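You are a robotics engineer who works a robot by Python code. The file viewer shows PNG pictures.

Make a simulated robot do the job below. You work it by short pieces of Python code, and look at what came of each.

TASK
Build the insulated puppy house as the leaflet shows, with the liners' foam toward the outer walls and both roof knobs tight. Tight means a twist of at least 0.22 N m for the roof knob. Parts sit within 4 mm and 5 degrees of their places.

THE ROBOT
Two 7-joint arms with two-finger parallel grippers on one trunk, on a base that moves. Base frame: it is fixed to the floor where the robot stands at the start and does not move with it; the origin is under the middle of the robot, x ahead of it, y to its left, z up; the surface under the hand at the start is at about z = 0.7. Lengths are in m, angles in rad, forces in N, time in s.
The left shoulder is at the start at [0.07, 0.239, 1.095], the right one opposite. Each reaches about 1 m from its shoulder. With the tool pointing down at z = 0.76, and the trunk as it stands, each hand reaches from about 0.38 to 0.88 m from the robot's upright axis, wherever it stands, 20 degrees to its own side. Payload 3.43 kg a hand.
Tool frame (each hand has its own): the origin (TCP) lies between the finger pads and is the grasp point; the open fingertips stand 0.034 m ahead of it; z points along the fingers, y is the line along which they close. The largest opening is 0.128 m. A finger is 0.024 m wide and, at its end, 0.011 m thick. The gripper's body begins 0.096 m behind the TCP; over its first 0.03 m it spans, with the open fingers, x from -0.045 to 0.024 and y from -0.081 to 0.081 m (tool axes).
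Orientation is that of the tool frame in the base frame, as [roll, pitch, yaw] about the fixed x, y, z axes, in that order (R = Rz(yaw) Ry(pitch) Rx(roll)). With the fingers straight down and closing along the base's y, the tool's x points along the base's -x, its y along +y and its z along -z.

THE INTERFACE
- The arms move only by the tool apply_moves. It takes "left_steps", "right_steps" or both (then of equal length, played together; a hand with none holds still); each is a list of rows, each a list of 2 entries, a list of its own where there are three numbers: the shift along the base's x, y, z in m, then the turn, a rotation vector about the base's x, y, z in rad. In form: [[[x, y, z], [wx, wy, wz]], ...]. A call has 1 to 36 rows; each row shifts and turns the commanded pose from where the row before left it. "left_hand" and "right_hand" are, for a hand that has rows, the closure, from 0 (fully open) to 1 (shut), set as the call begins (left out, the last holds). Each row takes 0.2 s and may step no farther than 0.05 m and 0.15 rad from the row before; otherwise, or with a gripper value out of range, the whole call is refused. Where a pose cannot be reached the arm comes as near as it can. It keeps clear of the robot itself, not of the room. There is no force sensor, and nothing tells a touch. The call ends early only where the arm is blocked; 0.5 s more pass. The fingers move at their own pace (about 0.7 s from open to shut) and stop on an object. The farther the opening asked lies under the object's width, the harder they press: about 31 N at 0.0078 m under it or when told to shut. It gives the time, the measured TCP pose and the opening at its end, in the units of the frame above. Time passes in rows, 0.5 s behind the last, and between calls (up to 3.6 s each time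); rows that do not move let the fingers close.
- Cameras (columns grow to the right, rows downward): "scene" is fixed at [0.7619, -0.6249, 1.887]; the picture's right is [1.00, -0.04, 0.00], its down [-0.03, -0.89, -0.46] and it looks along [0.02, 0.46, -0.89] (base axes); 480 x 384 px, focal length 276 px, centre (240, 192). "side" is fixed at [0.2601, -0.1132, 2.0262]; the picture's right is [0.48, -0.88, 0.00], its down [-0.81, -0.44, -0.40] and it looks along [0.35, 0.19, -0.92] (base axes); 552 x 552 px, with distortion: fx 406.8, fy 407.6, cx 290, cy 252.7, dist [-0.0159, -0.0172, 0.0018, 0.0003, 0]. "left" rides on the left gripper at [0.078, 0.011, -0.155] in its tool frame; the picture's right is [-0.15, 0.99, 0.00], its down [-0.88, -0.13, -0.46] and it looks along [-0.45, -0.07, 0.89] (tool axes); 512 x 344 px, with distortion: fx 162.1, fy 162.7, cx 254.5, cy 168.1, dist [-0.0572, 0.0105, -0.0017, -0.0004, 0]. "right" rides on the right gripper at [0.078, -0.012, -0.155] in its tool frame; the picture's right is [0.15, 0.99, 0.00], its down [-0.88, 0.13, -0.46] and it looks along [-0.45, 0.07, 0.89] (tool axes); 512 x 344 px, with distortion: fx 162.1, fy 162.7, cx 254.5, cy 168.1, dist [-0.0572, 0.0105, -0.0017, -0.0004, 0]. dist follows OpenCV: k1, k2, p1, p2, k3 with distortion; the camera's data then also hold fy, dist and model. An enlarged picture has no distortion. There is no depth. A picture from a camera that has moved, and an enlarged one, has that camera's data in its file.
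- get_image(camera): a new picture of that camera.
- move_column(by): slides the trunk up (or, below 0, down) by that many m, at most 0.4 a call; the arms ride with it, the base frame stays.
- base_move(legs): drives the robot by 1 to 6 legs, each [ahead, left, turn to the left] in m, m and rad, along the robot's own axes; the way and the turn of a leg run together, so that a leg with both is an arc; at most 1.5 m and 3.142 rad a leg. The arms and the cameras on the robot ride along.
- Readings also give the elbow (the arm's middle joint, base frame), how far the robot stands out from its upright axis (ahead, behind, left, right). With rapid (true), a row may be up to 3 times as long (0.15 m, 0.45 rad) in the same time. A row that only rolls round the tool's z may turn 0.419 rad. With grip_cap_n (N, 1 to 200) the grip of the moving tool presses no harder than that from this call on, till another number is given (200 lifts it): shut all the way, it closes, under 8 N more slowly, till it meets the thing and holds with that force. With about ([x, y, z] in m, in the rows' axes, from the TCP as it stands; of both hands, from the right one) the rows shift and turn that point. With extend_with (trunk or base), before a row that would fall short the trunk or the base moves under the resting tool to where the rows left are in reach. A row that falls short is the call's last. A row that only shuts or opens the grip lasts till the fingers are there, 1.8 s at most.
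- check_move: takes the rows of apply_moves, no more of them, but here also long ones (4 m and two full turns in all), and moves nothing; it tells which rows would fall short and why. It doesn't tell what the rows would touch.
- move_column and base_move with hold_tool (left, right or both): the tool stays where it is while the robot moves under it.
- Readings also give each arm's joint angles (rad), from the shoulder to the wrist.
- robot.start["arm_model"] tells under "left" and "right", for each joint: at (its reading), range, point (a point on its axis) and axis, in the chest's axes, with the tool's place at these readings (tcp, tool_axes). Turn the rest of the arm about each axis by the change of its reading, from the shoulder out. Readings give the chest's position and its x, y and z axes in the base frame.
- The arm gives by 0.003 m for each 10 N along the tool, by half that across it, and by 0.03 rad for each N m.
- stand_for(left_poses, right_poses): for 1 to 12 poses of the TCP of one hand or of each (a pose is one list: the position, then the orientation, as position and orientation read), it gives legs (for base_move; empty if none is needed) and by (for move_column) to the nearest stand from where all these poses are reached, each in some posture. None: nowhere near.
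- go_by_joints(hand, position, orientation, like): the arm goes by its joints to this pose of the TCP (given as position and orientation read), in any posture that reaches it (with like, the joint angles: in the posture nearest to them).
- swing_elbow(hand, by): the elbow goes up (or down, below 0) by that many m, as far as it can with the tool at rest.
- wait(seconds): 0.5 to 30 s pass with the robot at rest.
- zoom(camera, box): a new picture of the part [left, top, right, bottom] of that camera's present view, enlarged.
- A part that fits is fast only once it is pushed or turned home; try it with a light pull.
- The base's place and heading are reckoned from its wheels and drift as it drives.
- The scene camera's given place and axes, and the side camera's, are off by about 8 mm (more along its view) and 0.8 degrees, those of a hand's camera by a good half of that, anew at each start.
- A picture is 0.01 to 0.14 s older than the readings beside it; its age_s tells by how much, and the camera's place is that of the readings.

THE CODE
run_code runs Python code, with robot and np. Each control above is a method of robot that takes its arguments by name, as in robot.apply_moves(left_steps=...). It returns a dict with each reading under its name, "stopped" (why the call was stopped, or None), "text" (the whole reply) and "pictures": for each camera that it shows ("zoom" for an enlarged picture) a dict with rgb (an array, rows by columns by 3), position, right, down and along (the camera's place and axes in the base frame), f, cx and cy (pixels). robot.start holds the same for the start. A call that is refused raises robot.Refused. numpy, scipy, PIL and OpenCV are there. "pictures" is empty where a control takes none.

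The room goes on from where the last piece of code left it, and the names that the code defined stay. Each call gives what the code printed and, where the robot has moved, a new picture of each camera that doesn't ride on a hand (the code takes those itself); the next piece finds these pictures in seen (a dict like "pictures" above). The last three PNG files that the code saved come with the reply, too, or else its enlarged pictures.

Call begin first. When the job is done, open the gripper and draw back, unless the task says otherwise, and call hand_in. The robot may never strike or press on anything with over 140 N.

Request:
begin()

```text
The code runs in /workdir/runs/start0.
time: 0.0
left_position: [0.5699, 0.4855, 1.1303]
left_orientation: [-3.141, -0.003, 3.141]
left_grip_width: 0.1281
left_joint angles: [-0.454, 2.339, 0.468, 1.459, 2.255, -1.538, 0.232]
left_elbow: [0.232, 0.5385, 1.3582]
right_position: [0.5061, -0.1296, 1.0919]
right_orientation: [-3.14, -0.002, 3.14]
right_grip_width: 0.128
right_joint angles: [1.792, 0.541, -1.189, 1.904, -1.208, 1.962, -1.669]
right_elbow: [0.4421, -0.4339, 1.1904]
trunk travel left (down, up): [-0.575, 0.365]
robot x, y, heading: [0.0008, -0.0013, 0.004]
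stands out: [0.617, 0.299, 0.621, 0.511]
chest position: [0.0043, 0.0009, 1.0944]
chest axes: [[1.0, 0.0, -0.0038], [0.0, 1.0, -0.001], [0.0038, 0.001, 1.0]]
at 0 s; pictures: scene, side
```

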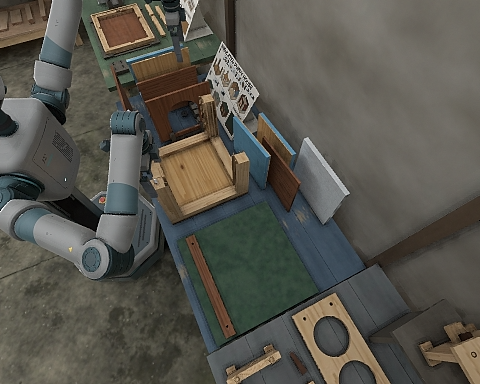

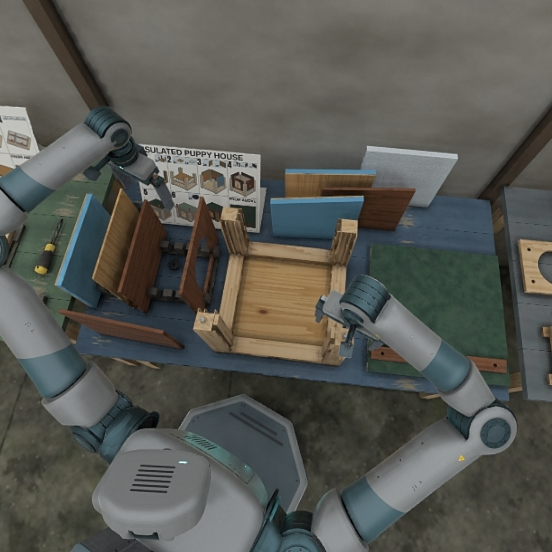

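```python
import numpy as np, cv2, json
from PIL import Image
print(robot.start.keys())
print(robot.start['text'])
print(json.dumps(robot.start['arm_model'],default=str))
def save(p,name):
    Image.fromarray(np.asarray(p['rgb']).astype(np.uint8)).save(name)
z=robot.zoom(camera='side',box=[130,135,275,245])
print(z['text'])
save(z['pictures']['zoom'],'z1.png')
l=robot.get_image(camera='left'); save(l['pictures']['left'],'l.png')
r=robot.get_image(camera='right'); save(r['pictures']['right'],'r.png')
print({k:v for k,v in l['pictures']['left'].items() if k!='rgb'})
print({k:v for k,v in z['pictures']['zoom'].items() if k!='rgb'})
```

```text
dict_keys(['stopped', 'text', 'time', 'left_position', 'left_orientation', 'left_grip_width', 'left_joint angles', 'left_elbow', 'right_position', 'right_orientation', 'right_grip_width', 'right_joint angles', 'right_elbow', 'trunk travel left (down, up)', 'robot x, y, heading', 'stands out', 'chest position', 'chest axes', 'pictures', 'arm_model'])
time: 0.0
left_position: [0.5699, 0.4855, 1.1303]
left_orientation: [-3.141, -0.003, 3.141]
left_grip_width: 0.1281
left_joint angles: [-0.454, 2.339, 0.468, 1.459, 2.255, -1.538, 0.232]
left_elbow: [0.232, 0.5385, 1.3582]
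right_position: [0.5061, -0.1296, 1.0919]
right_orientation: [-3.14, -0.002, 3.14]
right_grip_width: 0.128
right_joint angles: [1.792, 0.541, -1.189, 1.904, -1.208, 1.962, -1.669]
right_elbow: [0.4421, -0.4339, 1.1904]
trunk travel left (down, up): [-0.575, 0.365]
robot x, y, heading: [0.0008, -0.0013, 0.004]
stands out: [0.617, 0.299, 0.621, 0.511]
chest position: [0.0043, 0.0009, 1.0944]
chest axes: [[1.0, 0.0, -0.0038], [0.0, 1.0, -0.001], [0.0038, 0.001, 1.0]]
{"left": {"at": [-0.45448, 2.33892, 0.46757, 1.45857, 2.25427, -1.53798, 0.23283], "range": [[-1.15192, 2.96706], [-0.40143, 2.56563], [-2.56563, 2.56563], [0.03491, 2.51327], [-2.86234, 2.86234], [-2.00713, 2.00713], [-3.00197, 3.00197]], "point": [[0.0658, 0.1622, 0.0008], [0.0658, 0.2384, 0.0008], [0.1047, 0.3308, 0.0813], [0.2263, 0.536, 0.2659], [0.3375, 0.5356, 0.2837], [0.5601, 0.4829, 0.2776], [0.5605, 0.4829, 0.2226]], "axis": [[0.0, -1.0, -0.001], [0.9002, 0.0004, -0.4356], [-0.3026, -0.7186, -0.6261], [0.126, 0.621, -0.7736], [-0.9727, 0.2306, 0.0267], [-0.2307, -0.973, -0.0024], [-0.0066, -0.0009, 1.0]], "slides": [false, false, false, false, false, false, false], "tcp": [0.5617, 0.4831, 0.0416], "tool_axes": [[-1.0, 0.0, -0.0066], [0.0, 1.0, 0.0009], [0.0066, 0.0009, -1.0]]}, "right": {"at": [1.79158, 0.5407, -1.18787, 1.90485, -1.20724, 1.9621, -1.66766], "range": [[-1.15192, 2.96706], [-0.40143, 2.56563], [-2.56563, 2.56563], [0.03491, 2.51327], [-2.86234, 2.86234], [-2.00713, 2.00713], [-3.00197, 3.00197]], "point": [[0.0658, -0.1643, 0.0005], [0.0658, -0.2405, 0.0004], [0.1733, -0.3067, 0.0249], [0.4364, -0.4351, 0.0974], [0.4756, -0.3435, 0.1495], [0.4956, -0.1329, 0.2371], [0.4959, -0.1329, 0.1821]], "axis": [[0.0, -1.0, -0.001], [0.2227, 0.0009, -0.9749], [0.8358, -0.515, 0.1905], [-0.3941,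 -0.3211, 0.8612], [0.0871, 0.9197, 0.3828], [-0.9953, 0.0969, -0.0064], [0.0066, 0.0009, -1.0]], "slides": [false, false, false, false, false, false, false], "tcp": [0.4971, -0.1327, 0.0011], "tool_axes": [[-1.0, 0.0002, -0.0066], [0.0001, 1.0, 0.0009], [0.0066, 0.0009, -1.0]]}}
3.78 times; it has an f, cx and cy of its own
{'position': array([0.4924, 0.496 , 1.2859]), 'right': array([ 0.1475,  0.989 , -0.0017]), 'down': array([ 0.8806, -0.1305,  0.4555]), 'along': array([ 0.4503, -0.0687, -0.8902]), 'f': 162.1, 'cx': 254.5, 'cy': 168.1, 'fy': 162.7, 'dist': array([-0.0572,  0.0105, -0.0017, -0.0004,  0.    ]), 'model': 'radial', 'age_s': 0.016}
{'position': array([ 0.2601, -0.1132,  2.0262]), 'right': array([ 0.4771, -0.8789,  0.    ]), 'down': array([-0.8069, -0.4381, -0.3962]), 'along': array([ 0.3482,  0.189 , -0.9182]), 'f': 1538.6, 'cx': 608.7, 'cy': 514.3, 'age_s': 0.087}
at 0 s; pictures: z1.png, l.png, r.png
```

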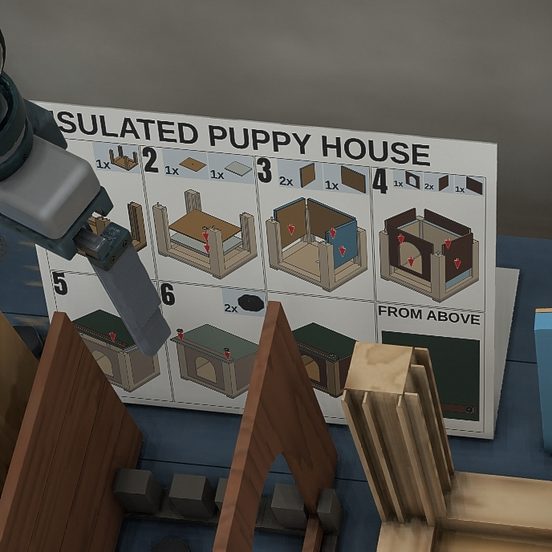

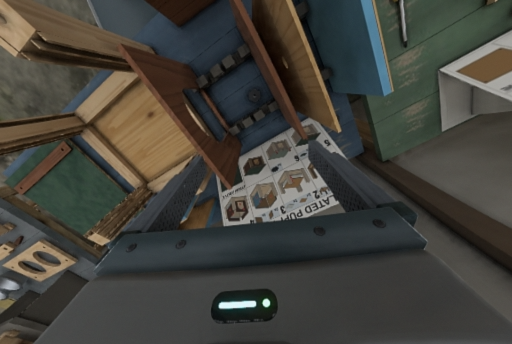

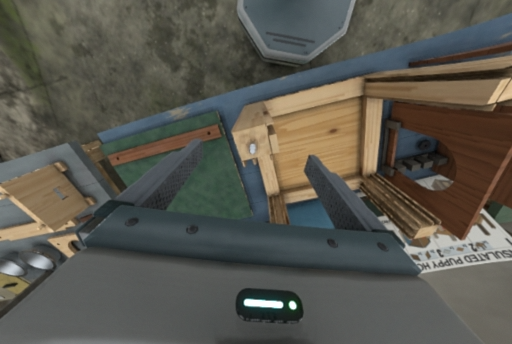

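```python
import time
def zm(cam,box,name):
    z=robot.zoom(camera=cam,box=box); p=z['pictures']['zoom']; save(p,name); return p
zm('side',[165,160,215,215],'z1.png')
zm('side',[200,160,265,225],'z2.png')
zm('scene',[195,35,275,135],'z3.png')
```

```text
at 0 s; pictures: z1.png, z2.png, z3.png
```

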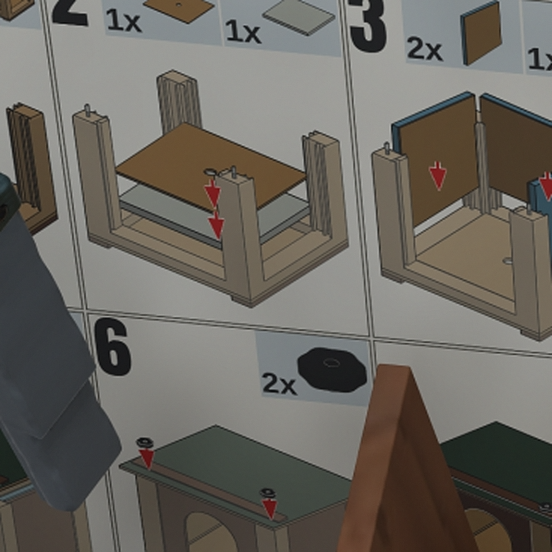

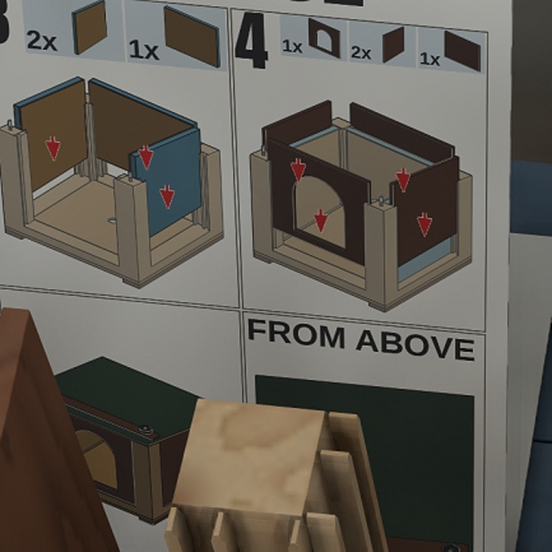

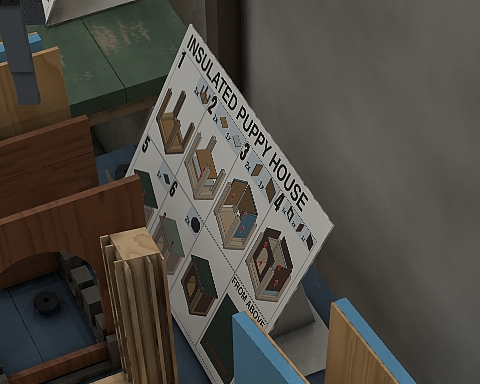

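```python
zm('side',[40,170,240,370],'z1.png')
zm('side',[180,190,380,390],'z2.png')
zm('side',[260,120,480,340],'z3.png')
```

```text
at 0 s; pictures: z1.png, z2.png, z3.png
```

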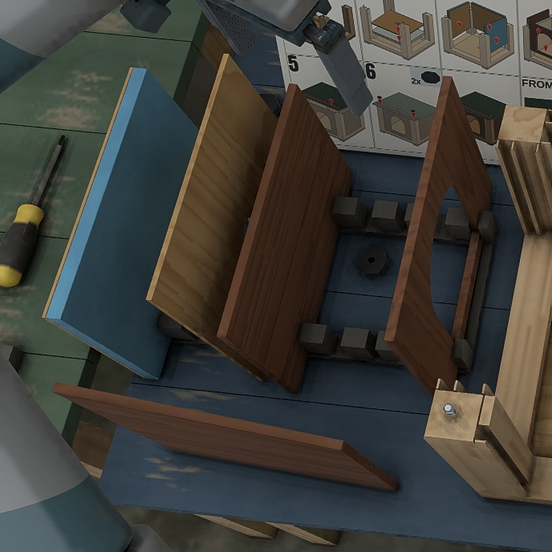

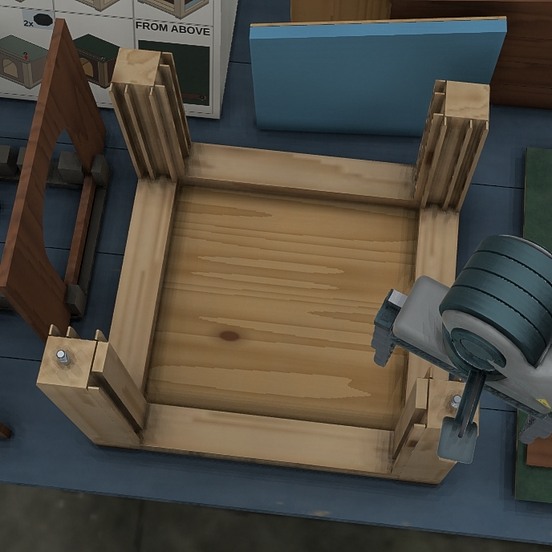

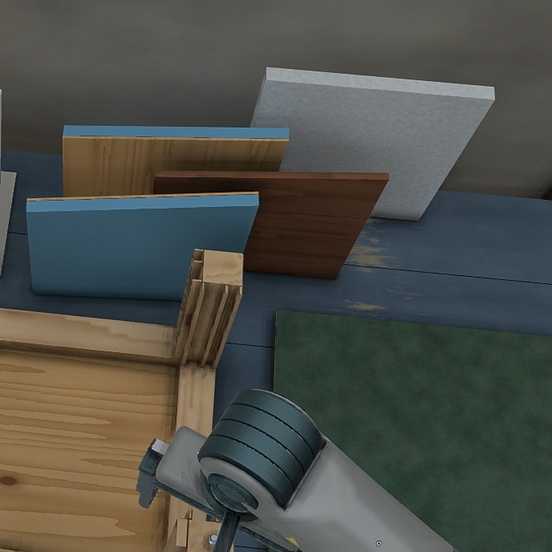

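```python
zm('scene',[100,30,240,142],'z1.png')
zm('scene',[210,95,360,235],'z2.png')
zm('scene',[130,180,350,356],'z3.png')
```

```text
at 0 s; pictures: z1.png, z2.png, z3.png
```

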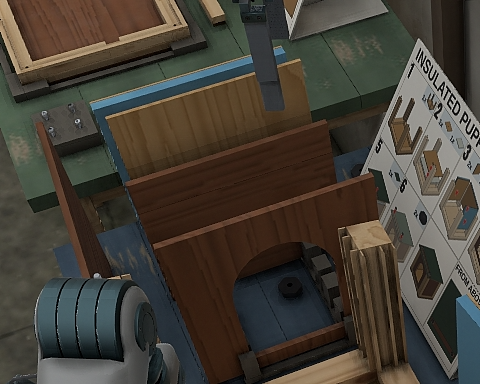

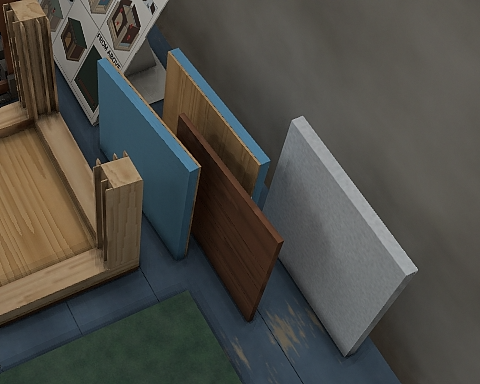

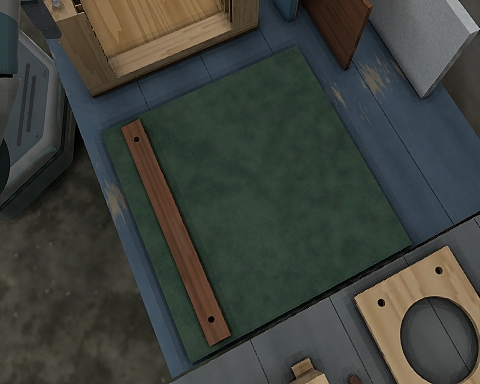

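```python
src = r'''
import numpy as np, cv2, pickle, os
from PIL import Image, ImageDraw
from scipy.spatial.transform import Rotation as Ro
from scipy.optimize import least_squares
np.set_printoptions(precision=4,suppress=True,linewidth=160)
A=np.array
def unit(v):
    v=A(v,float); return v/np.linalg.norm(v)
def camR(p):  # columns right,down,along
    R=np.stack([A(p['right'],float),A(p['down'],float),A(p['along'],float)],1)
    u,s,vt=np.linalg.svd(R); return u@vt
def camK(p):
    return A([[p['f'],0,p['cx']],[0,p.get('fy',p['f']),p['cy']],[0,0,1.]]), A(p.get('dist',np.zeros(5)),float)
def norm_pts(p,uv):
    K,D=camK(p); uv=A(uv,float).reshape(-1,1,2)
    return cv2.undistortPointsIter(uv,K,D,None,None,(3,100,1e-10)).reshape(-1,2)
def ray(p,uv):
    n=norm_pts(p,uv)[0]; d=camR(p)@A([n[0],n[1],1.]); return A(p['position'],float),unit(d)
def proj(p,X):
    X=A(X,float).reshape(-1,3); Xc=(X-A(p['position']))@camR(p); K,D=camK(p)
    return cv2.projectPoints(Xc,np.zeros(3),np.zeros(3),K,D)[0].reshape(-1,2)
def onz(p,uv,z):
    o,d=ray(p,uv); return o+d*(z-o[2])/d[2]
def onplane(p,uv,P,n):
    o,d=ray(p,uv); return o+d*np.dot(A(P)-o,n)/np.dot(d,n)
def tri(obs):
    M=np.zeros((3,3)); b=np.zeros(3); rs=[ray(p,uv) for p,uv in obs]
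    for o,d in rs:
        Q=np.eye(3)-np.outer(d,d); M+=Q; b+=Q@o
    X=np.linalg.solve(M,b)
    return X,A([np.linalg.norm(np.cross(X-o,d)) for o,d in rs])
def save(p,name,scale=1):
    im=Image.fromarray(np.asarray(p['rgb']).astype(np.uint8))
    if scale!=1: im=im.resize((int(im.width*scale),int(im.height*scale)),Image.LANCZOS)
    im.save(name)
'''
open('geo.py','w').write(src); exec(src)
PIC={}
def zm(cam,box,name):
    z=robot.zoom(camera=cam,box=[int(b) for b in box]); p=z['pictures']['zoom']; p['cam']=cam; save(p,name+'.png'); PIC[name]=p; return p
S=robot.start['pictures']['side']; C=robot.start['pictures']['scene']
print({k:v for k,v in S.items() if k!='rgb'}); print({k:v for k,v in C.items() if k!='rgb'})
s1=robot.zoom(camera='side',box=[40,170,240,370])['pictures']['zoom']
s2=robot.zoom(camera='side',box=[180,190,380,390])['pictures']['zoom']
s3=robot.zoom(camera='side',box=[260,120,480,340])['pictures']['zoom']
c1=robot.zoom(camera='scene',box=[100,30,240,142])['pictures']['zoom']
c2=robot.zoom(camera='scene',box=[210,95,360,235])['pictures']['zoom']
c3=robot.zoom(camera='scene',box=[130,180,350,356])['pictures']['zoom']
for n,o in dict(
 foamTL=[(s3,(266,69)),(c2,(303,116))], foamTR=[(s3,(494,87)),(c2,(418,270))], foamBR=[(s3,(418,220)),(c2,(346,357))],
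 wallTR=[(s3,(389,174)),(c2,(285,241))], wallBR=[(s3,(336,279)),(c2,(248,321))],
 lin1TL=[(s3,(27,199)),(c2,(104,58))], lin1TR=[(s3,(258,193)),(c2,(200,167))],
 lin2TL=[(s3,(64,126)),(c2,(178,49))], lin2TR=[(s3,(289,129)),(c2,(270,160))],
 postBR=[(s2,(490,85)),(c2,(142,179))], postBL=[(s2,(120,48)),(c1,(378,221))],
 knob=[(s1,(373,260)),(c1,(290,286))],
 doorFar=[(s1,(447,76)),(c1,(374,175))],doorNear=[(s1,(389,342)),(c1,(154,246))],
 backFar=[(s1,(294,85)),(c1,(326,121))],backNear=[(s1,(222,336)),(c1,(127,183))],
 floorFar=[(s1,(225,54)),(c1,(301,59))],floorNear=[(s1,(149,298)),(c1,(106,117))],
 linFar=[(s1,(138,68)),(c1,(283,49))],linNear=[(s1,(52,320)),(c1,(92,106))],
 w2=[(s1,(55,386)),(c1,(36,117))], roofBL=[(s3,(276,311)),(c3,(296,45))]
 ).items():
    X,e=tri(o); print(n,X,e)
```

```text
{'position': array([ 0.2601, -0.1132,  2.0262]), 'right': array([ 0.4771, -0.8789,  0.    ]), 'down': array([-0.8069, -0.4381, -0.3962]), 'along': array([ 0.3482,  0.189 , -0.9182]), 'f': 406.8, 'cx': 290.0, 'cy': 252.7, 'fy': 407.6, 'dist': array([-0.0159, -0.0172,  0.0018,  0.0003,  0.    ]), 'model': 'radial', 'age_s': 0.087}
{'position': array([ 0.7619, -0.6249,  1.887 ]), 'right': array([ 0.9993, -0.0362,  0.    ]), 'down': array([-0.0321, -0.8871, -0.4605]), 'along': array([ 0.0167,  0.4602, -0.8877]), 'f': 276.4, 'cx': 240.0, 'cy': 192.0, 'age_s': 0.039}
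foamTL [1.0542 0.0547 1.0263] [0.0022 0.0022]
foamTR [ 1.1641 -0.1963  1.0239] [0.0009 0.0009]
foamBR [ 1.1508 -0.2022  0.7275] [0.0015 0.0015]
wallTR [ 1.0084 -0.1315  0.996 ] [0.002 0.002]
wallBR [ 0.9991 -0.1347  0.7337] [0.003 0.003]
lin1TL [0.779  0.2321 0.9713] [0.0095 0.0095]
lin1TR [ 0.9055 -0.0075  0.9998] [0.0044 0.0044]
lin2TL [0.8965 0.2468 0.9679] [0.0065 0.0065]
lin2TR [ 1.0042 -0.0027  1.003 ] [0.0029 0.0029]
postBR [ 0.8223 -0.0269  1.0032] [0.0047 0.0047]
postBL [0.6711 0.324  1.0106] [0.0089 0.0089]
knob [0.5094 0.4582 0.7611] [0.0125 0.0125]
doorFar [0.666  0.3918 1.0245] [0.0085 0.0085]
doorNear [0.3962 0.2788 1.0227] [0.0101 0.0101]
backFar [0.5926 0.5494 0.986 ] [0.0096 0.0096]
backNear [0.3278 0.4422 0.9806] [0.0117 0.0117]
floorFar [0.5665 0.5897 1.0534] [0.0097 0.0097]
floorNear [0.3189 0.4846 1.0526] [0.013 0.013]
linFar [0.5254 0.7028 0.9936] [0.0119 0.0119]
linNear [0.2601 0.5949 0.9868] [0.0129 0.0129]
w2 [0.2114 0.5207 1.0276] [0.0133 0.0133]
roofBL [ 0.9017 -0.0817  0.7526] [0.0045 0.0045]
at 0 s; pictures: 017_zoom.png, 018_zoom.png, 019_zoom.png
```

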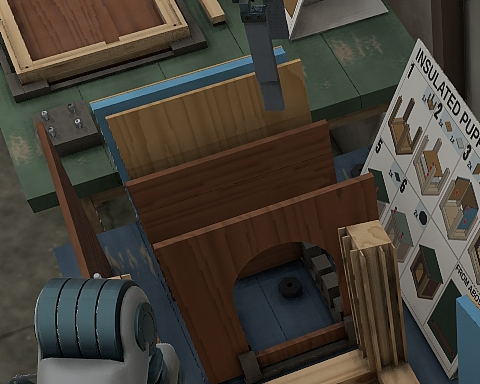

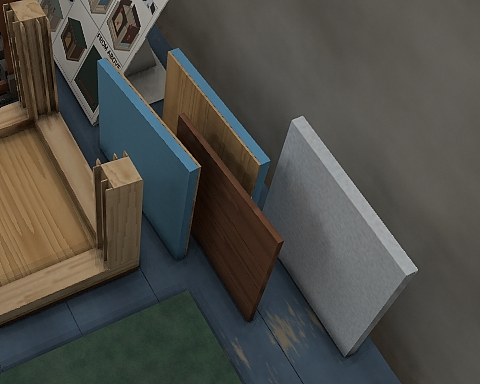

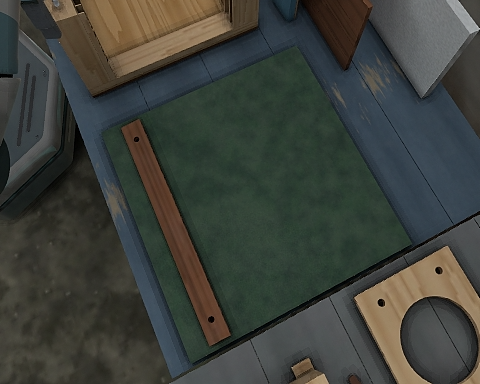

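```python
src2 = r'''
ST={}
def upd(r):
    for k,v in r.items():
        if k not in('pictures','text'): ST[k]=v
    if r.get('stopped'): print('STOPPED:',r['stopped'])
    return r
def Rof(o): return Ro.from_euler('xyz',o).as_matrix()
def rpy(R): return Ro.from_matrix(R).as_euler('xyz')
def rv(R): return Ro.from_matrix(R).as_rotvec()
def Rv(v): return Ro.from_rotvec(v).as_matrix()
def Rz(a): return Rv([0,0,a])
def Rx(a): return Rv([a,0,0])
def Ry(a): return Rv([0,a,0])
D2R=np.pi/180
DOWN=np.diag([-1.,1,-1])
def pose(h): return A(ST[h+'_position'],float),Rof(ST[h+'_orientation'])
def rows_between(p0,R0,p1,R1,step=0.04,astep=0.12,nmin=1):
    d=A(p1,float)-p0; w=rv(R1@R0.T)
    n=max(nmin,int(np.ceil(np.linalg.norm(d)/step-1e-9)),int(np.ceil(np.linalg.norm(w)/astep-1e-9)))
    return [[list(map(float,d/n)),list(map(float,w/n))] for i in range(n)]
def rows_path(h,wps,step=0.04,astep=0.12,start=None):
    p,R=pose(h) if start is None else start; rows=[]
    for p1,R1 in wps:
        if R1 is None: R1=R
        if p1 is None: p1=p
        rows+=rows_between(p,R,A(p1,float),R1,step,astep); p,R=A(p1,float),R1
    return rows
def play(h,rows,grip=None,**kw):
    r=None
    for i in range(0,len(rows),36):
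        a={h+'_steps':rows[i:i+36]}
        if grip is not None: a[h+'_hand']=float(grip)
        r=upd(robot.apply_moves(**a,**kw))
        if r.get('stopped'): break
    return r
def chk(h,wps,start=None):
    rows=rows_path(h,wps,step=4,astep=1.5,start=start)
    return robot.check_move(**{h+'_steps':rows})['text']
def go(h,p=None,R=None,step=0.04,astep=0.12,grip=None,**kw):
    return play(h,rows_path(h,[(p,R)],step,astep),grip,**kw)
ZROW=[[0.,0.,0.],[0.,0.,0.]]
def grip(h,c,n=1,**kw): return play(h,[ZROW]*n,c,**kw)
def show(h=None):
    for k in ([h] if h else ['left','right']):
        print(k,A(ST[k+'_position']),A(ST[k+'_orientation']),'w',ST[k+'_grip_width'],'q',A(ST[k+'_joint angles']),'elb',A(ST[k+'_elbow']))
def img(cam,name=None,scale=1):
    r=robot.get_image(camera=cam); p=r['pictures'][cam]; p['cam']=cam
    if name: PIC[name]=p; save(p,name+'.png',scale)
    return p
'''
open('mot.py','w').write(src2); exec(src2)
r=upd(robot.move_column(by=0.25)); print(r['text'])
t=time.time(); r=robot.get_image(camera='left'); print(r.keys(), r['text'],time.time()-t)
t=time.time(); r=robot.zoom(camera='left',box=[0,0,128,86]); print(r.keys(), r['text'],time.time()-t); print({k:(v if k!='rgb' else v.shape) for k,v in r['pictures']['zoom'].items()})
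img('left','l',2); img('right','r',2)
```

```text
time: 3.6
left_position: [0.5705, 0.4859, 1.379]
left_orientation: [-3.141, -0.005, 3.141]
left_grip_width: 0.1281
left_joint angles: [-0.456, 2.337, 0.469, 1.457, 2.255, -1.541, 0.232]
left_elbow: [0.2292, 0.5386, 1.6094]
right_position: [0.5056, -0.1313, 1.3416]
right_orientation: [-3.14, -0.002, 3.14]
right_grip_width: 0.128
right_joint angles: [1.792, 0.541, -1.187, 1.904, -1.206, 1.963, -1.669]
right_elbow: [0.4407, -0.4354, 1.4398]
trunk travel left (down, up): [-0.825, 0.115]
robot x, y, heading: [0.0008, -0.0013, 0.004]
stands out: [0.619, 0.299, 0.622, 0.511]
chest position: [0.0054, 0.0007, 1.3448]
chest axes: [[1.0, 0.0, -0.004], [0.0, 1.0, -0.001], [0.004, 0.001, 1.0]]
dict_keys(['stopped', 'text', 'taken', 'pictures']) taken 1.3865134716033936
dict_keys(['stopped', 'text', '3.60 times; it has an f, cx and cy of its own', 'pictures']) 3.60 times; it has an f, cx and cy of its own 0.805377721786499
{'position': array([0.493 , 0.4961, 1.5354]), 'right': array([ 0.1445,  0.9894, -0.0044]), 'down': array([ 0.8825, -0.1269,  0.4529]), 'along': array([ 0.4476, -0.0693, -0.8916]), 'f': 583.5, 'cx': 986.9, 'cy': 649.5, 'age_s': 0.033, 'rgb': (346, 512, 3)}
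at 4 s; pictures: scene, side, l.png, r.png
```

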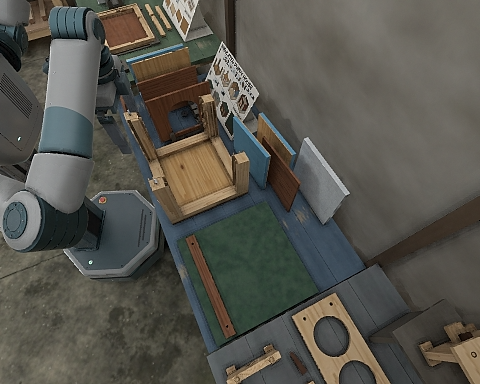

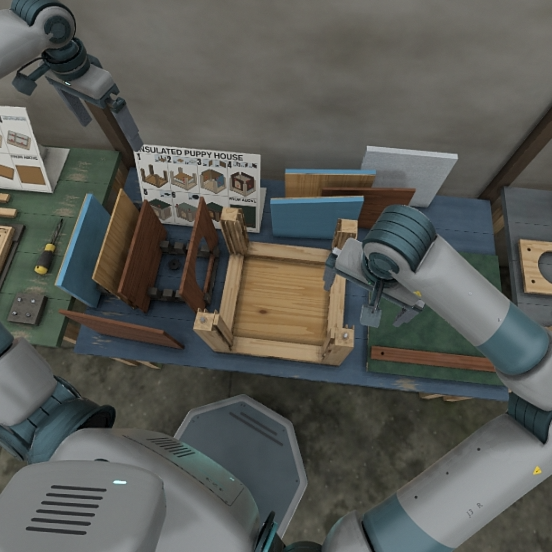

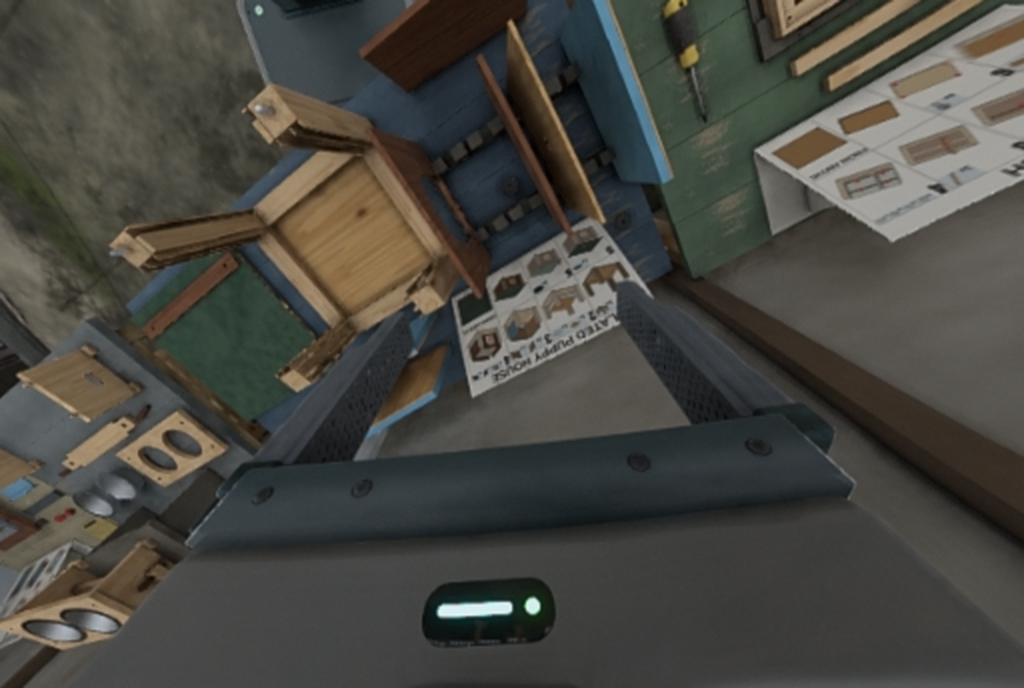

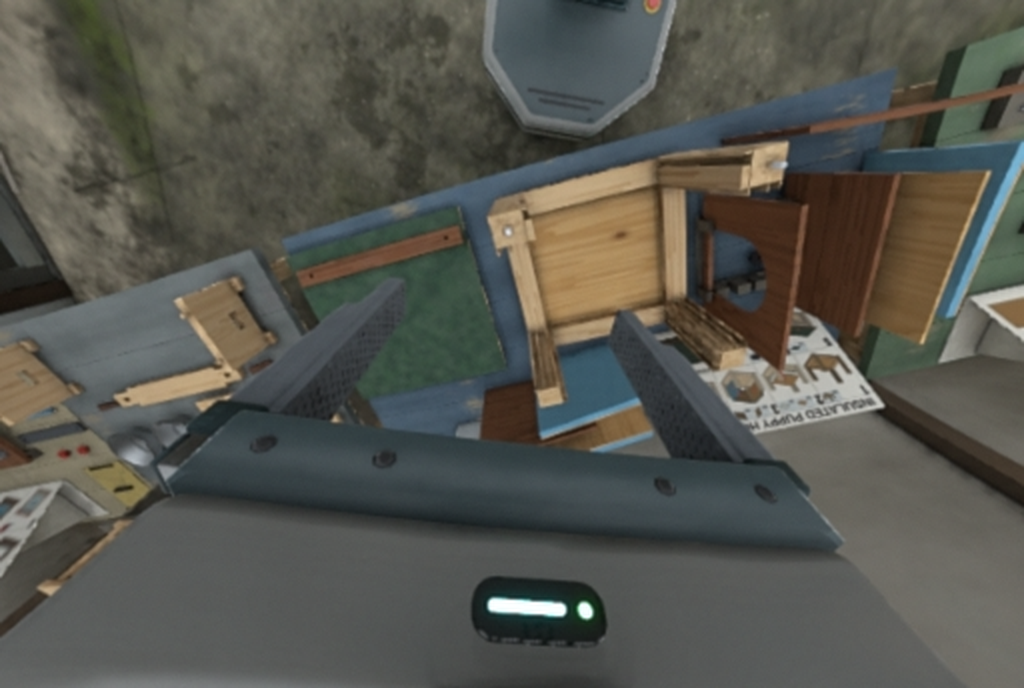

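```python
p=zm('left',[220,108,330,200],'z1'); Image.fromarray(p['rgb'][::-1,::-1]).resize((1024,int(1024*p['rgb'].shape[0]/p['rgb'].shape[1])),Image.LANCZOS).save('z1.png')
p=zm('side',[134,143,226,235],'z2'); save(p,'z2.png',2)
p=zm('side',[178,146,270,238],'z3'); save(p,'z3.png',2)
```

```text
at 4 s; pictures: z1.png, z2.png, z3.png
```

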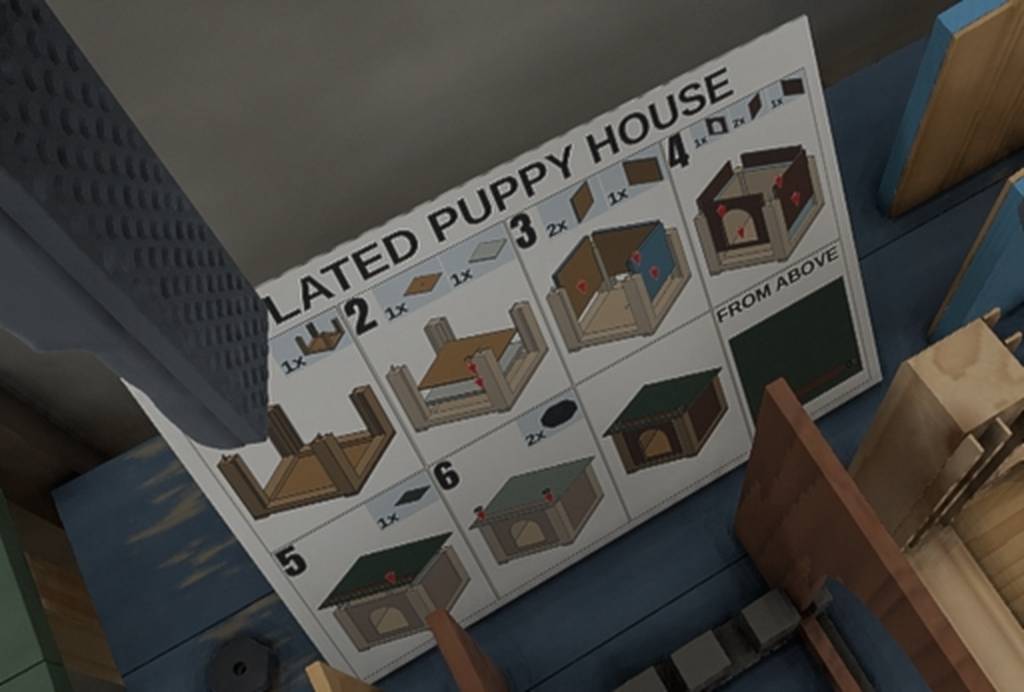

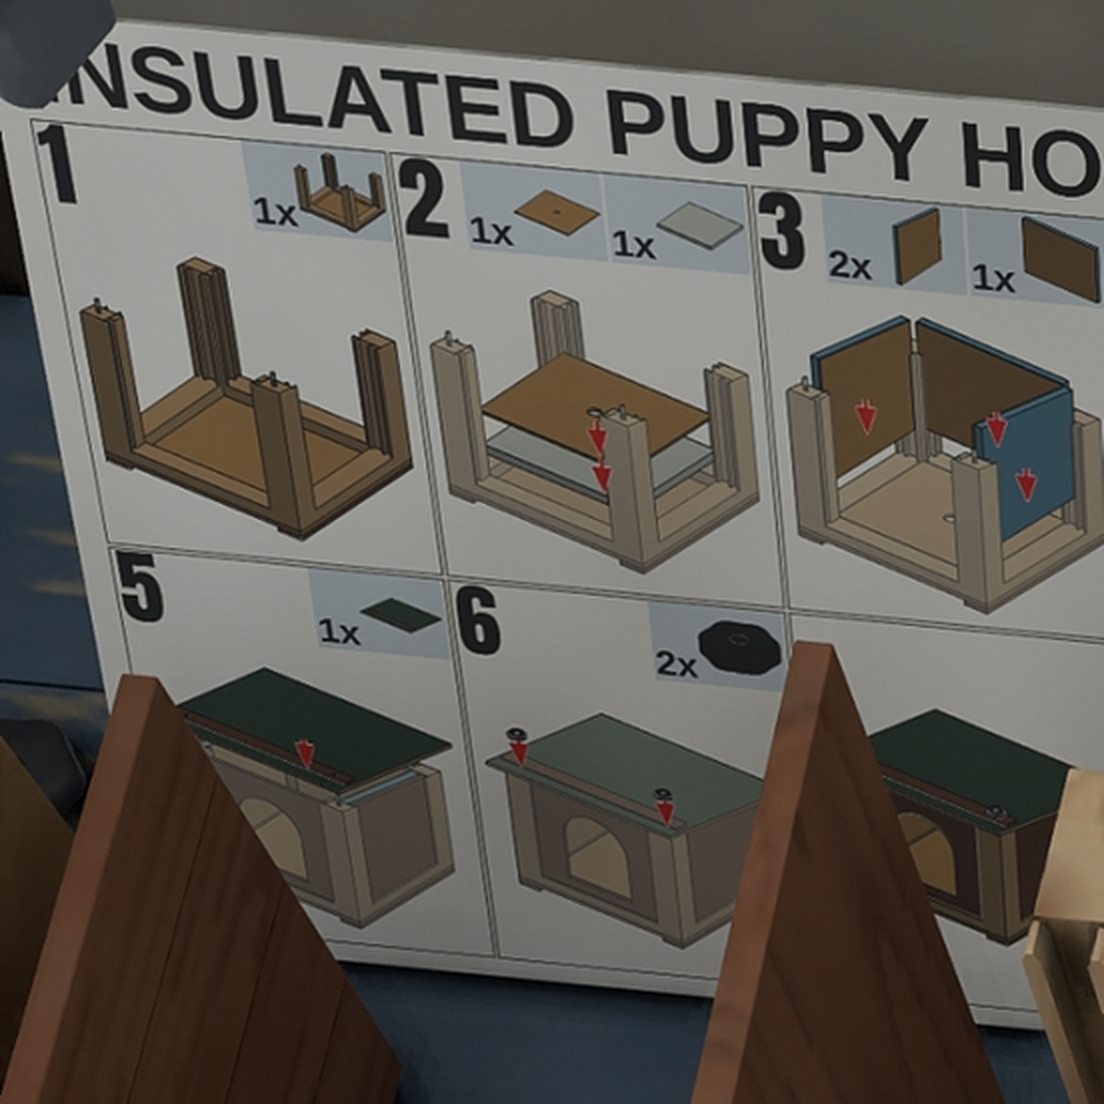

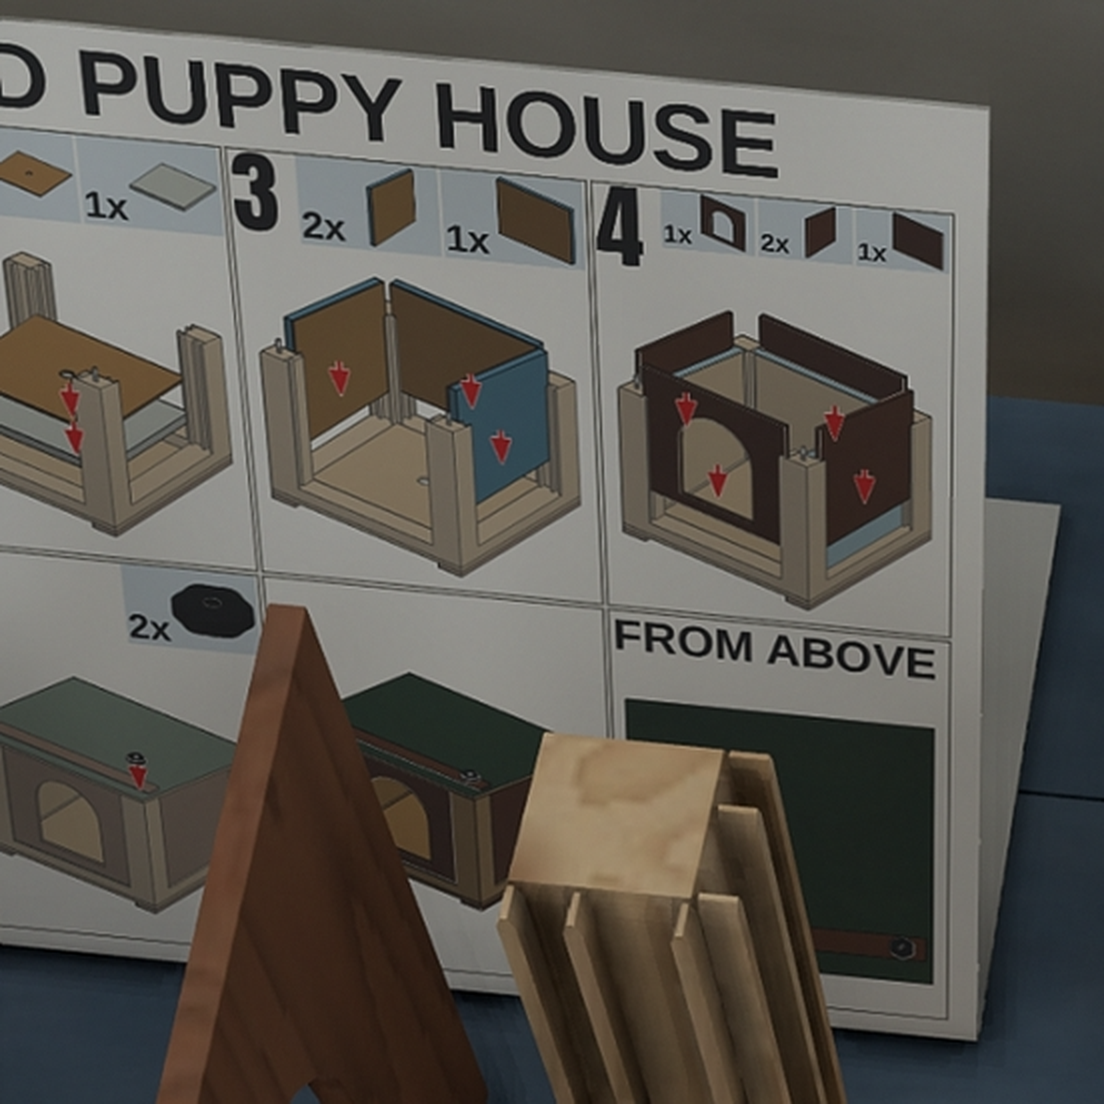

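```python
src3 = r'''
import glob
SIZE=dict(left=(512,344),right=(512,344),side=(552,552),scene=(480,384))
def mosaic(cam,name,box=None,k=3.6,show_=False):
    W,H=SIZE[cam]
    if box is None: box=[40,0,472,240] if cam in('left','right') else [0,0,W,H]
    tw,th=W/k*(0.9 if cam in('left','right') else 1),H/k*(0.9 if cam in('left','right') else 1)
    nx=max(1,int(np.ceil((box[2]-box[0]-4)/(tw-4)))); ny=max(1,int(np.ceil((box[3]-box[1]-4)/(th-4))))
    xs=np.linspace(box[0],box[2]-tw,nx) if nx>1 else [(box[0]+box[2]-tw)/2]; ys=np.linspace(box[1],box[3]-th,ny) if ny>1 else [(box[1]+box[3]-th)/2]
    T=[]
    for y in ys:
        for x in xs:
            x=min(max(x,0),W-tw); y=min(max(y,0),H-th)
            T.append(robot.zoom(camera=cam,box=[int(x),int(y),int(x+tw),int(y+th)])['pictures']['zoom'])
    f=max(t['f'] for t in T)
    lo=np.min([[(-t['cx'])/t['f'],(-t['cy'])/t['f']] for t in T],0); hi=np.max([[(t['rgb'].shape[1]-t['cx'])/t['f'],(t['rgb'].shape[0]-t['cy'])/t['f']] for t in T],0)
    cx,cy=-lo*f; w,h=np.ceil((hi-lo)*f).astype(int)
    acc=np.zeros((h,w,3),np.float32); ws=np.zeros((h,w),np.float32)
    for t in T:
        s=f/t['f']; M=A([[s,0,cx-s*t['cx']],[0,s,cy-s*t['cy']]])
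        hh,ww=t['rgb'].shape[:2]; yy,xx=np.mgrid[:hh,:ww]; wt=(np.minimum(np.minimum(xx,ww-1-xx),np.minimum(yy,hh-1-yy)).clip(0,12)/12.).astype(np.float32)**2
        wi=cv2.warpAffine(wt,M,(w,h)); acc+=cv2.warpAffine(t['rgb'].astype(np.float32),M,(w,h),flags=cv2.INTER_CUBIC,borderMode=cv2.BORDER_REPLICATE)*wi[...,None]; ws+=wi
    p={k_:T[0][k_] for k_ in('position','right','down','along')}
    p.update(rgb=(acc/np.maximum(ws,1e-6)[...,None]).clip(0,255).astype(np.uint8),f=f,cx=cx,cy=cy,cam=cam,name=name,st=dict(ST),tiles=[(t['f'],t['cx'],t['cy'],t['rgb'].shape) for t in T])
    PIC[name]=p; os.makedirs('pics',exist_ok=True); pickle.dump(p,open('pics/'+name+'.pkl','wb'))
    for fn in glob.glob('[0-9]*_zoom.*'):
        try: os.remove(fn)
        except: pass
    if show_: save(p,name+'.png')
    return p
def TR(yaw=0,tilt=0,side=0): return Rz(yaw*D2R)@Ry(-tilt*D2R)@Rx(side*D2R)@DOWN
'''
open('mos.py','w').write(src3); exec(src3)
print(os.listdir('.'))
t=time.time(); p=mosaic('right','R0',show_=True); print(time.time()-t,p['rgb'].shape,p['tiles'])
PR=[((0.62,0.0,1.22),TR(23,0)),((0.70,-0.12,1.22),TR(65,0)),((0.58,0.08,1.2),TR(20,30)),((0.72,-0.28,1.2),TR(10,30)),((0.6,-0.35,1.2),TR(80,25)),((0.62,-0.2,1.22),TR(-25,-10)),((0.5,-0.05,1.22),TR(20,10,25))]
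print(chk('right',PR))
PL=[((0.5,0.45,1.22),TR(23,0)),((0.55,0.35,1.22),TR(-30,0)),((0.45,0.4,1.22),TR(20,30)),((0.65,0.3,1.22),TR(-60,25)),((0.72,0.25,1.22),TR(0,25)),((0.5,0.5,1.22),TR(60,-10)),((0.42,0.55,1.22),TR(20,10,-25))]
print(chk('left',PL))
```

```text
['geo.py', 'now.json', '.link', 'r.png', 'mos.py', 'mot.py', '.new', '.mark', '.shown', 'z3.png', 'z1.png', 'l.png', 'printed.txt', 'pics', 'z2.png']
11.864262104034424 (1011, 1811, 3) [(582.1, 830.9, 645.5, (346, 512, 3)), (586.2, 447.1, 644.9, (346, 512, 3)), (584.0, 56.5, 643.7, (346, 512, 3)), (578.8, -329.2, 644.0, (346, 512, 3)), (578.1, 824.9, 354.7, (346, 512, 3)), (624.7, 455.0, 364.1, (346, 512, 3)), (623.0, 48.7, 363.9, (346, 512, 3)), (574.2, -322.7, 354.0, (346, 512, 3)), (575.5, 823.9, 59.5, (346, 512, 3)), (626.4, 455.3, 56.1, (346, 512, 3)), (624.3, 48.5, 56.1, (346, 512, 3)), (571.3, -321.1, 60.1, (346, 512, 3))]
right hand would fall short: row 2, 3, 5, 6 (row 2: joint 7 at its end (1 is at the shoulder); short by 0.043 m and 0.209 rad; another posture of the arm reaches the last pose; with extend_with the robot looks for a place from which the rows are in reach)
left hand would fall short: row 3 (row 3: joint 4 at its end (1 is at the shoulder); short by 0.005 m and 0.035 rad; another posture of the arm reaches the last pose; with extend_with the robot looks for a place from which the rows are in reach)
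at 4 s; pictures: scene, side, R0.png
```

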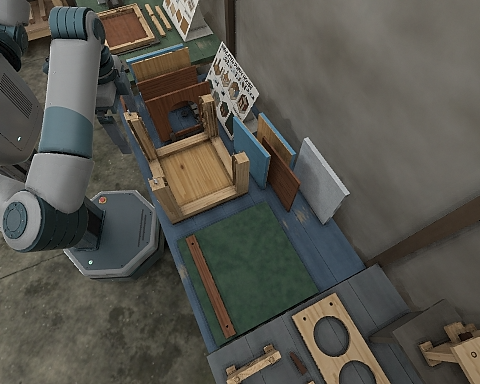

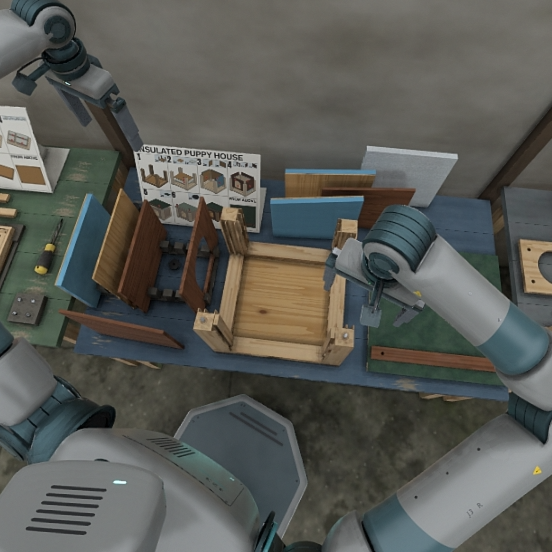

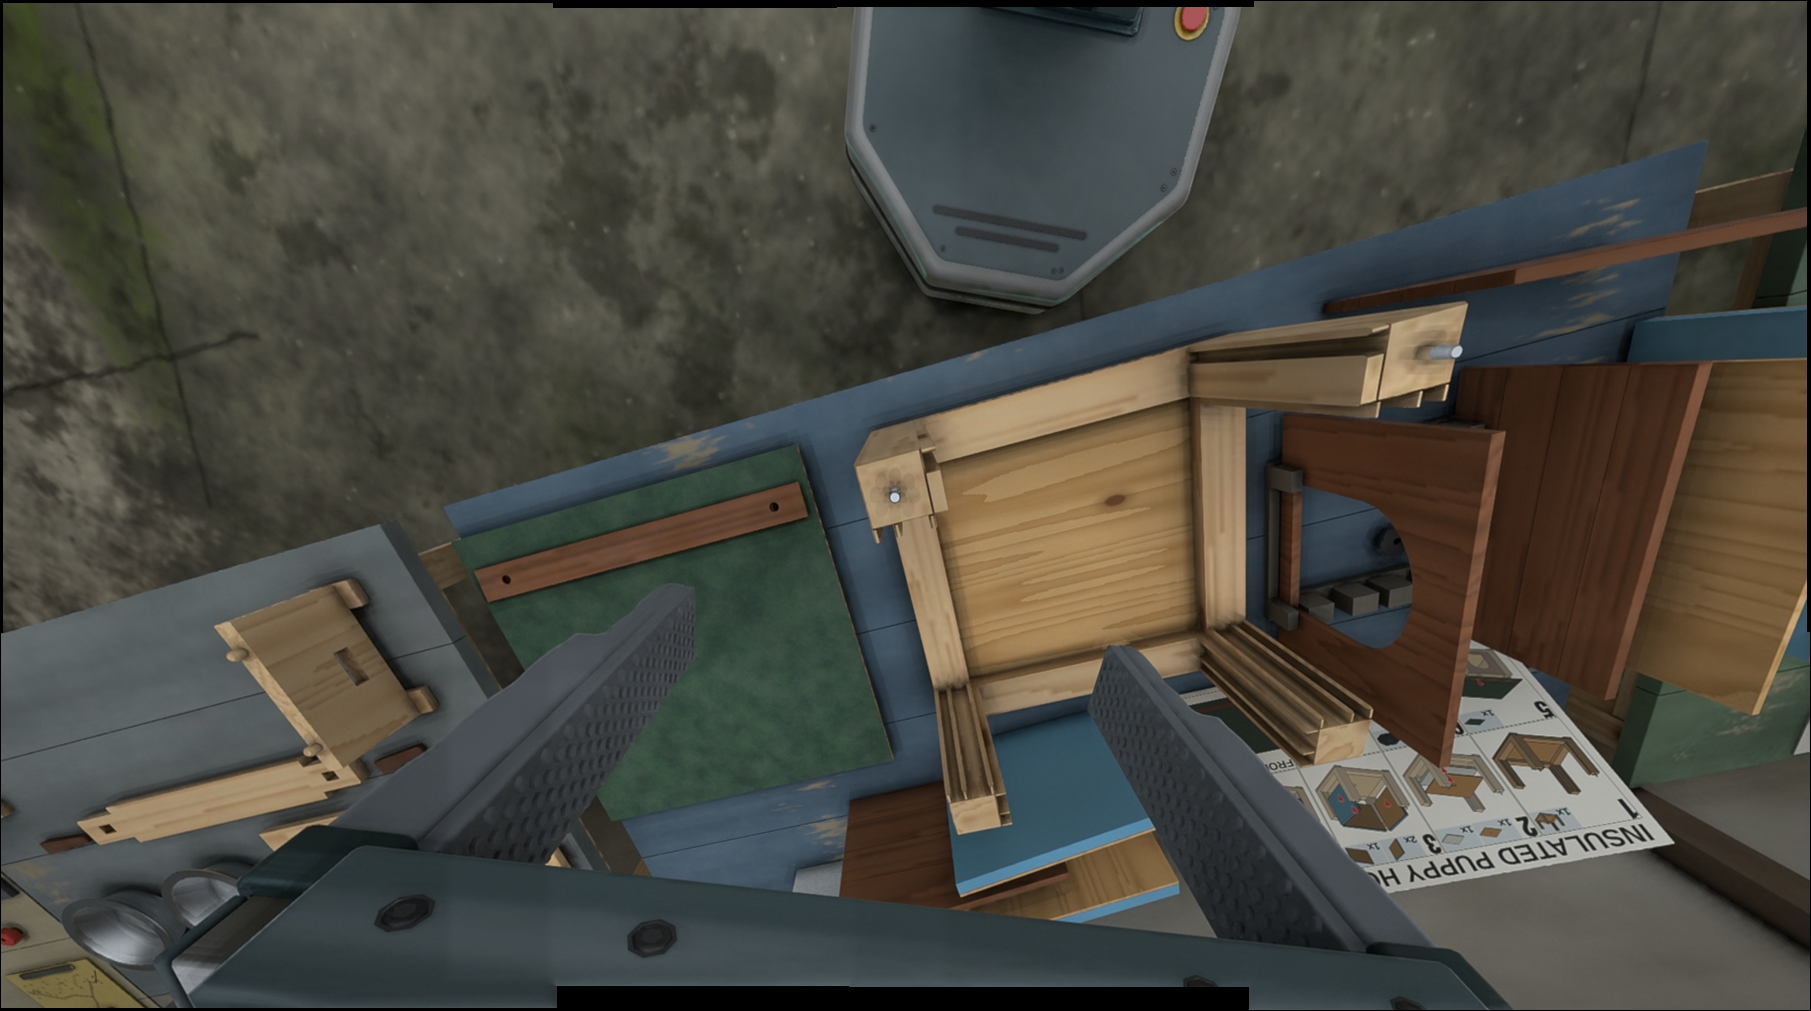

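```python
PR=[((0.62,0.0,1.22),TR(23,0)),((0.72,-0.15,1.22),TR(45,0)),((0.6,0.05,1.2),TR(15,30)),((0.74,-0.28,1.2),TR(10,30)),((0.62,-0.38,1.2),TR(50,25)),((0.66,-0.15,1.22),TR(-45,-10)),((0.55,-0.1,1.22),TR(10,10,25))]
print(chk('right',PR))
for i,(p,R) in enumerate(PR):
    r=go('right',p,R); r=upd(robot.wait(seconds=0.5)); show('right')
    mosaic('right','R%d'%(i+1))
save(PIC['R1'],'a.png',0.8); save(PIC['R3'],'b.png',0.8); save(PIC['R4'],'c.png',0.8)
```

```text
right hand would fall short: row 2, 5, 6 (row 2: joint 7 at its end (1 is at the shoulder); short by 0.013 m and 0.035 rad; another posture of the arm reaches the last pose; with extend_with the robot looks for a place from which the rows are in reach)
right [0.6217 0.0019 1.2201] [ 3.139  0.    -2.738] w 0.128 q [ 1.752  0.248 -1.534  1.508 -1.403  1.658 -2.274] elb [ 0.4846 -0.3109  1.4233]
right [ 0.7092 -0.1405  1.222 ] [ 3.141  0.001 -2.386] w 0.128 q [ 1.646  0.407 -1.381  1.302 -1.564  1.796 -2.993] elb [ 0.4739 -0.3809  1.3822]
right [0.6015 0.0495 1.1986] [-3.141  0.522 -2.876] w 0.128 q [ 1.578  0.258 -1.415  1.953 -2.026  1.625 -1.759] elb [ 0.4919 -0.3146  1.3526]
right [ 0.7395 -0.2781  1.202 ] [ 3.139  0.525 -2.969] w 0.128 q [ 1.539  0.829 -1.351  1.714 -1.906  1.363 -2.429] elb [ 0.3816 -0.5327  1.34  ]
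right [ 0.6633 -0.3437  1.2   ] [-3.131  0.471 -2.535] w 0.128 q [ 1.637  1.079 -1.484  1.806 -1.583  1.236 -3.002] elb [ 0.3019 -0.6023  1.3652]
right [ 0.662  -0.1482  1.2191] [-3.14  -0.17   2.357] w 0.128 q [ 1.738  0.515 -1.567  1.421 -1.272  1.653 -1.431] elb [ 0.4547 -0.421   1.416 ]
right [ 0.5477 -0.1009  1.2192] [ 2.705  0.175 -2.968] w 0.128 q [ 1.614  0.77  -1.386  2.042 -1.4    1.281 -2.07 ] elb [ 0.3993 -0.514   1.3717]
at 23 s; pictures: scene, side, a.png, b.png, c.png
```

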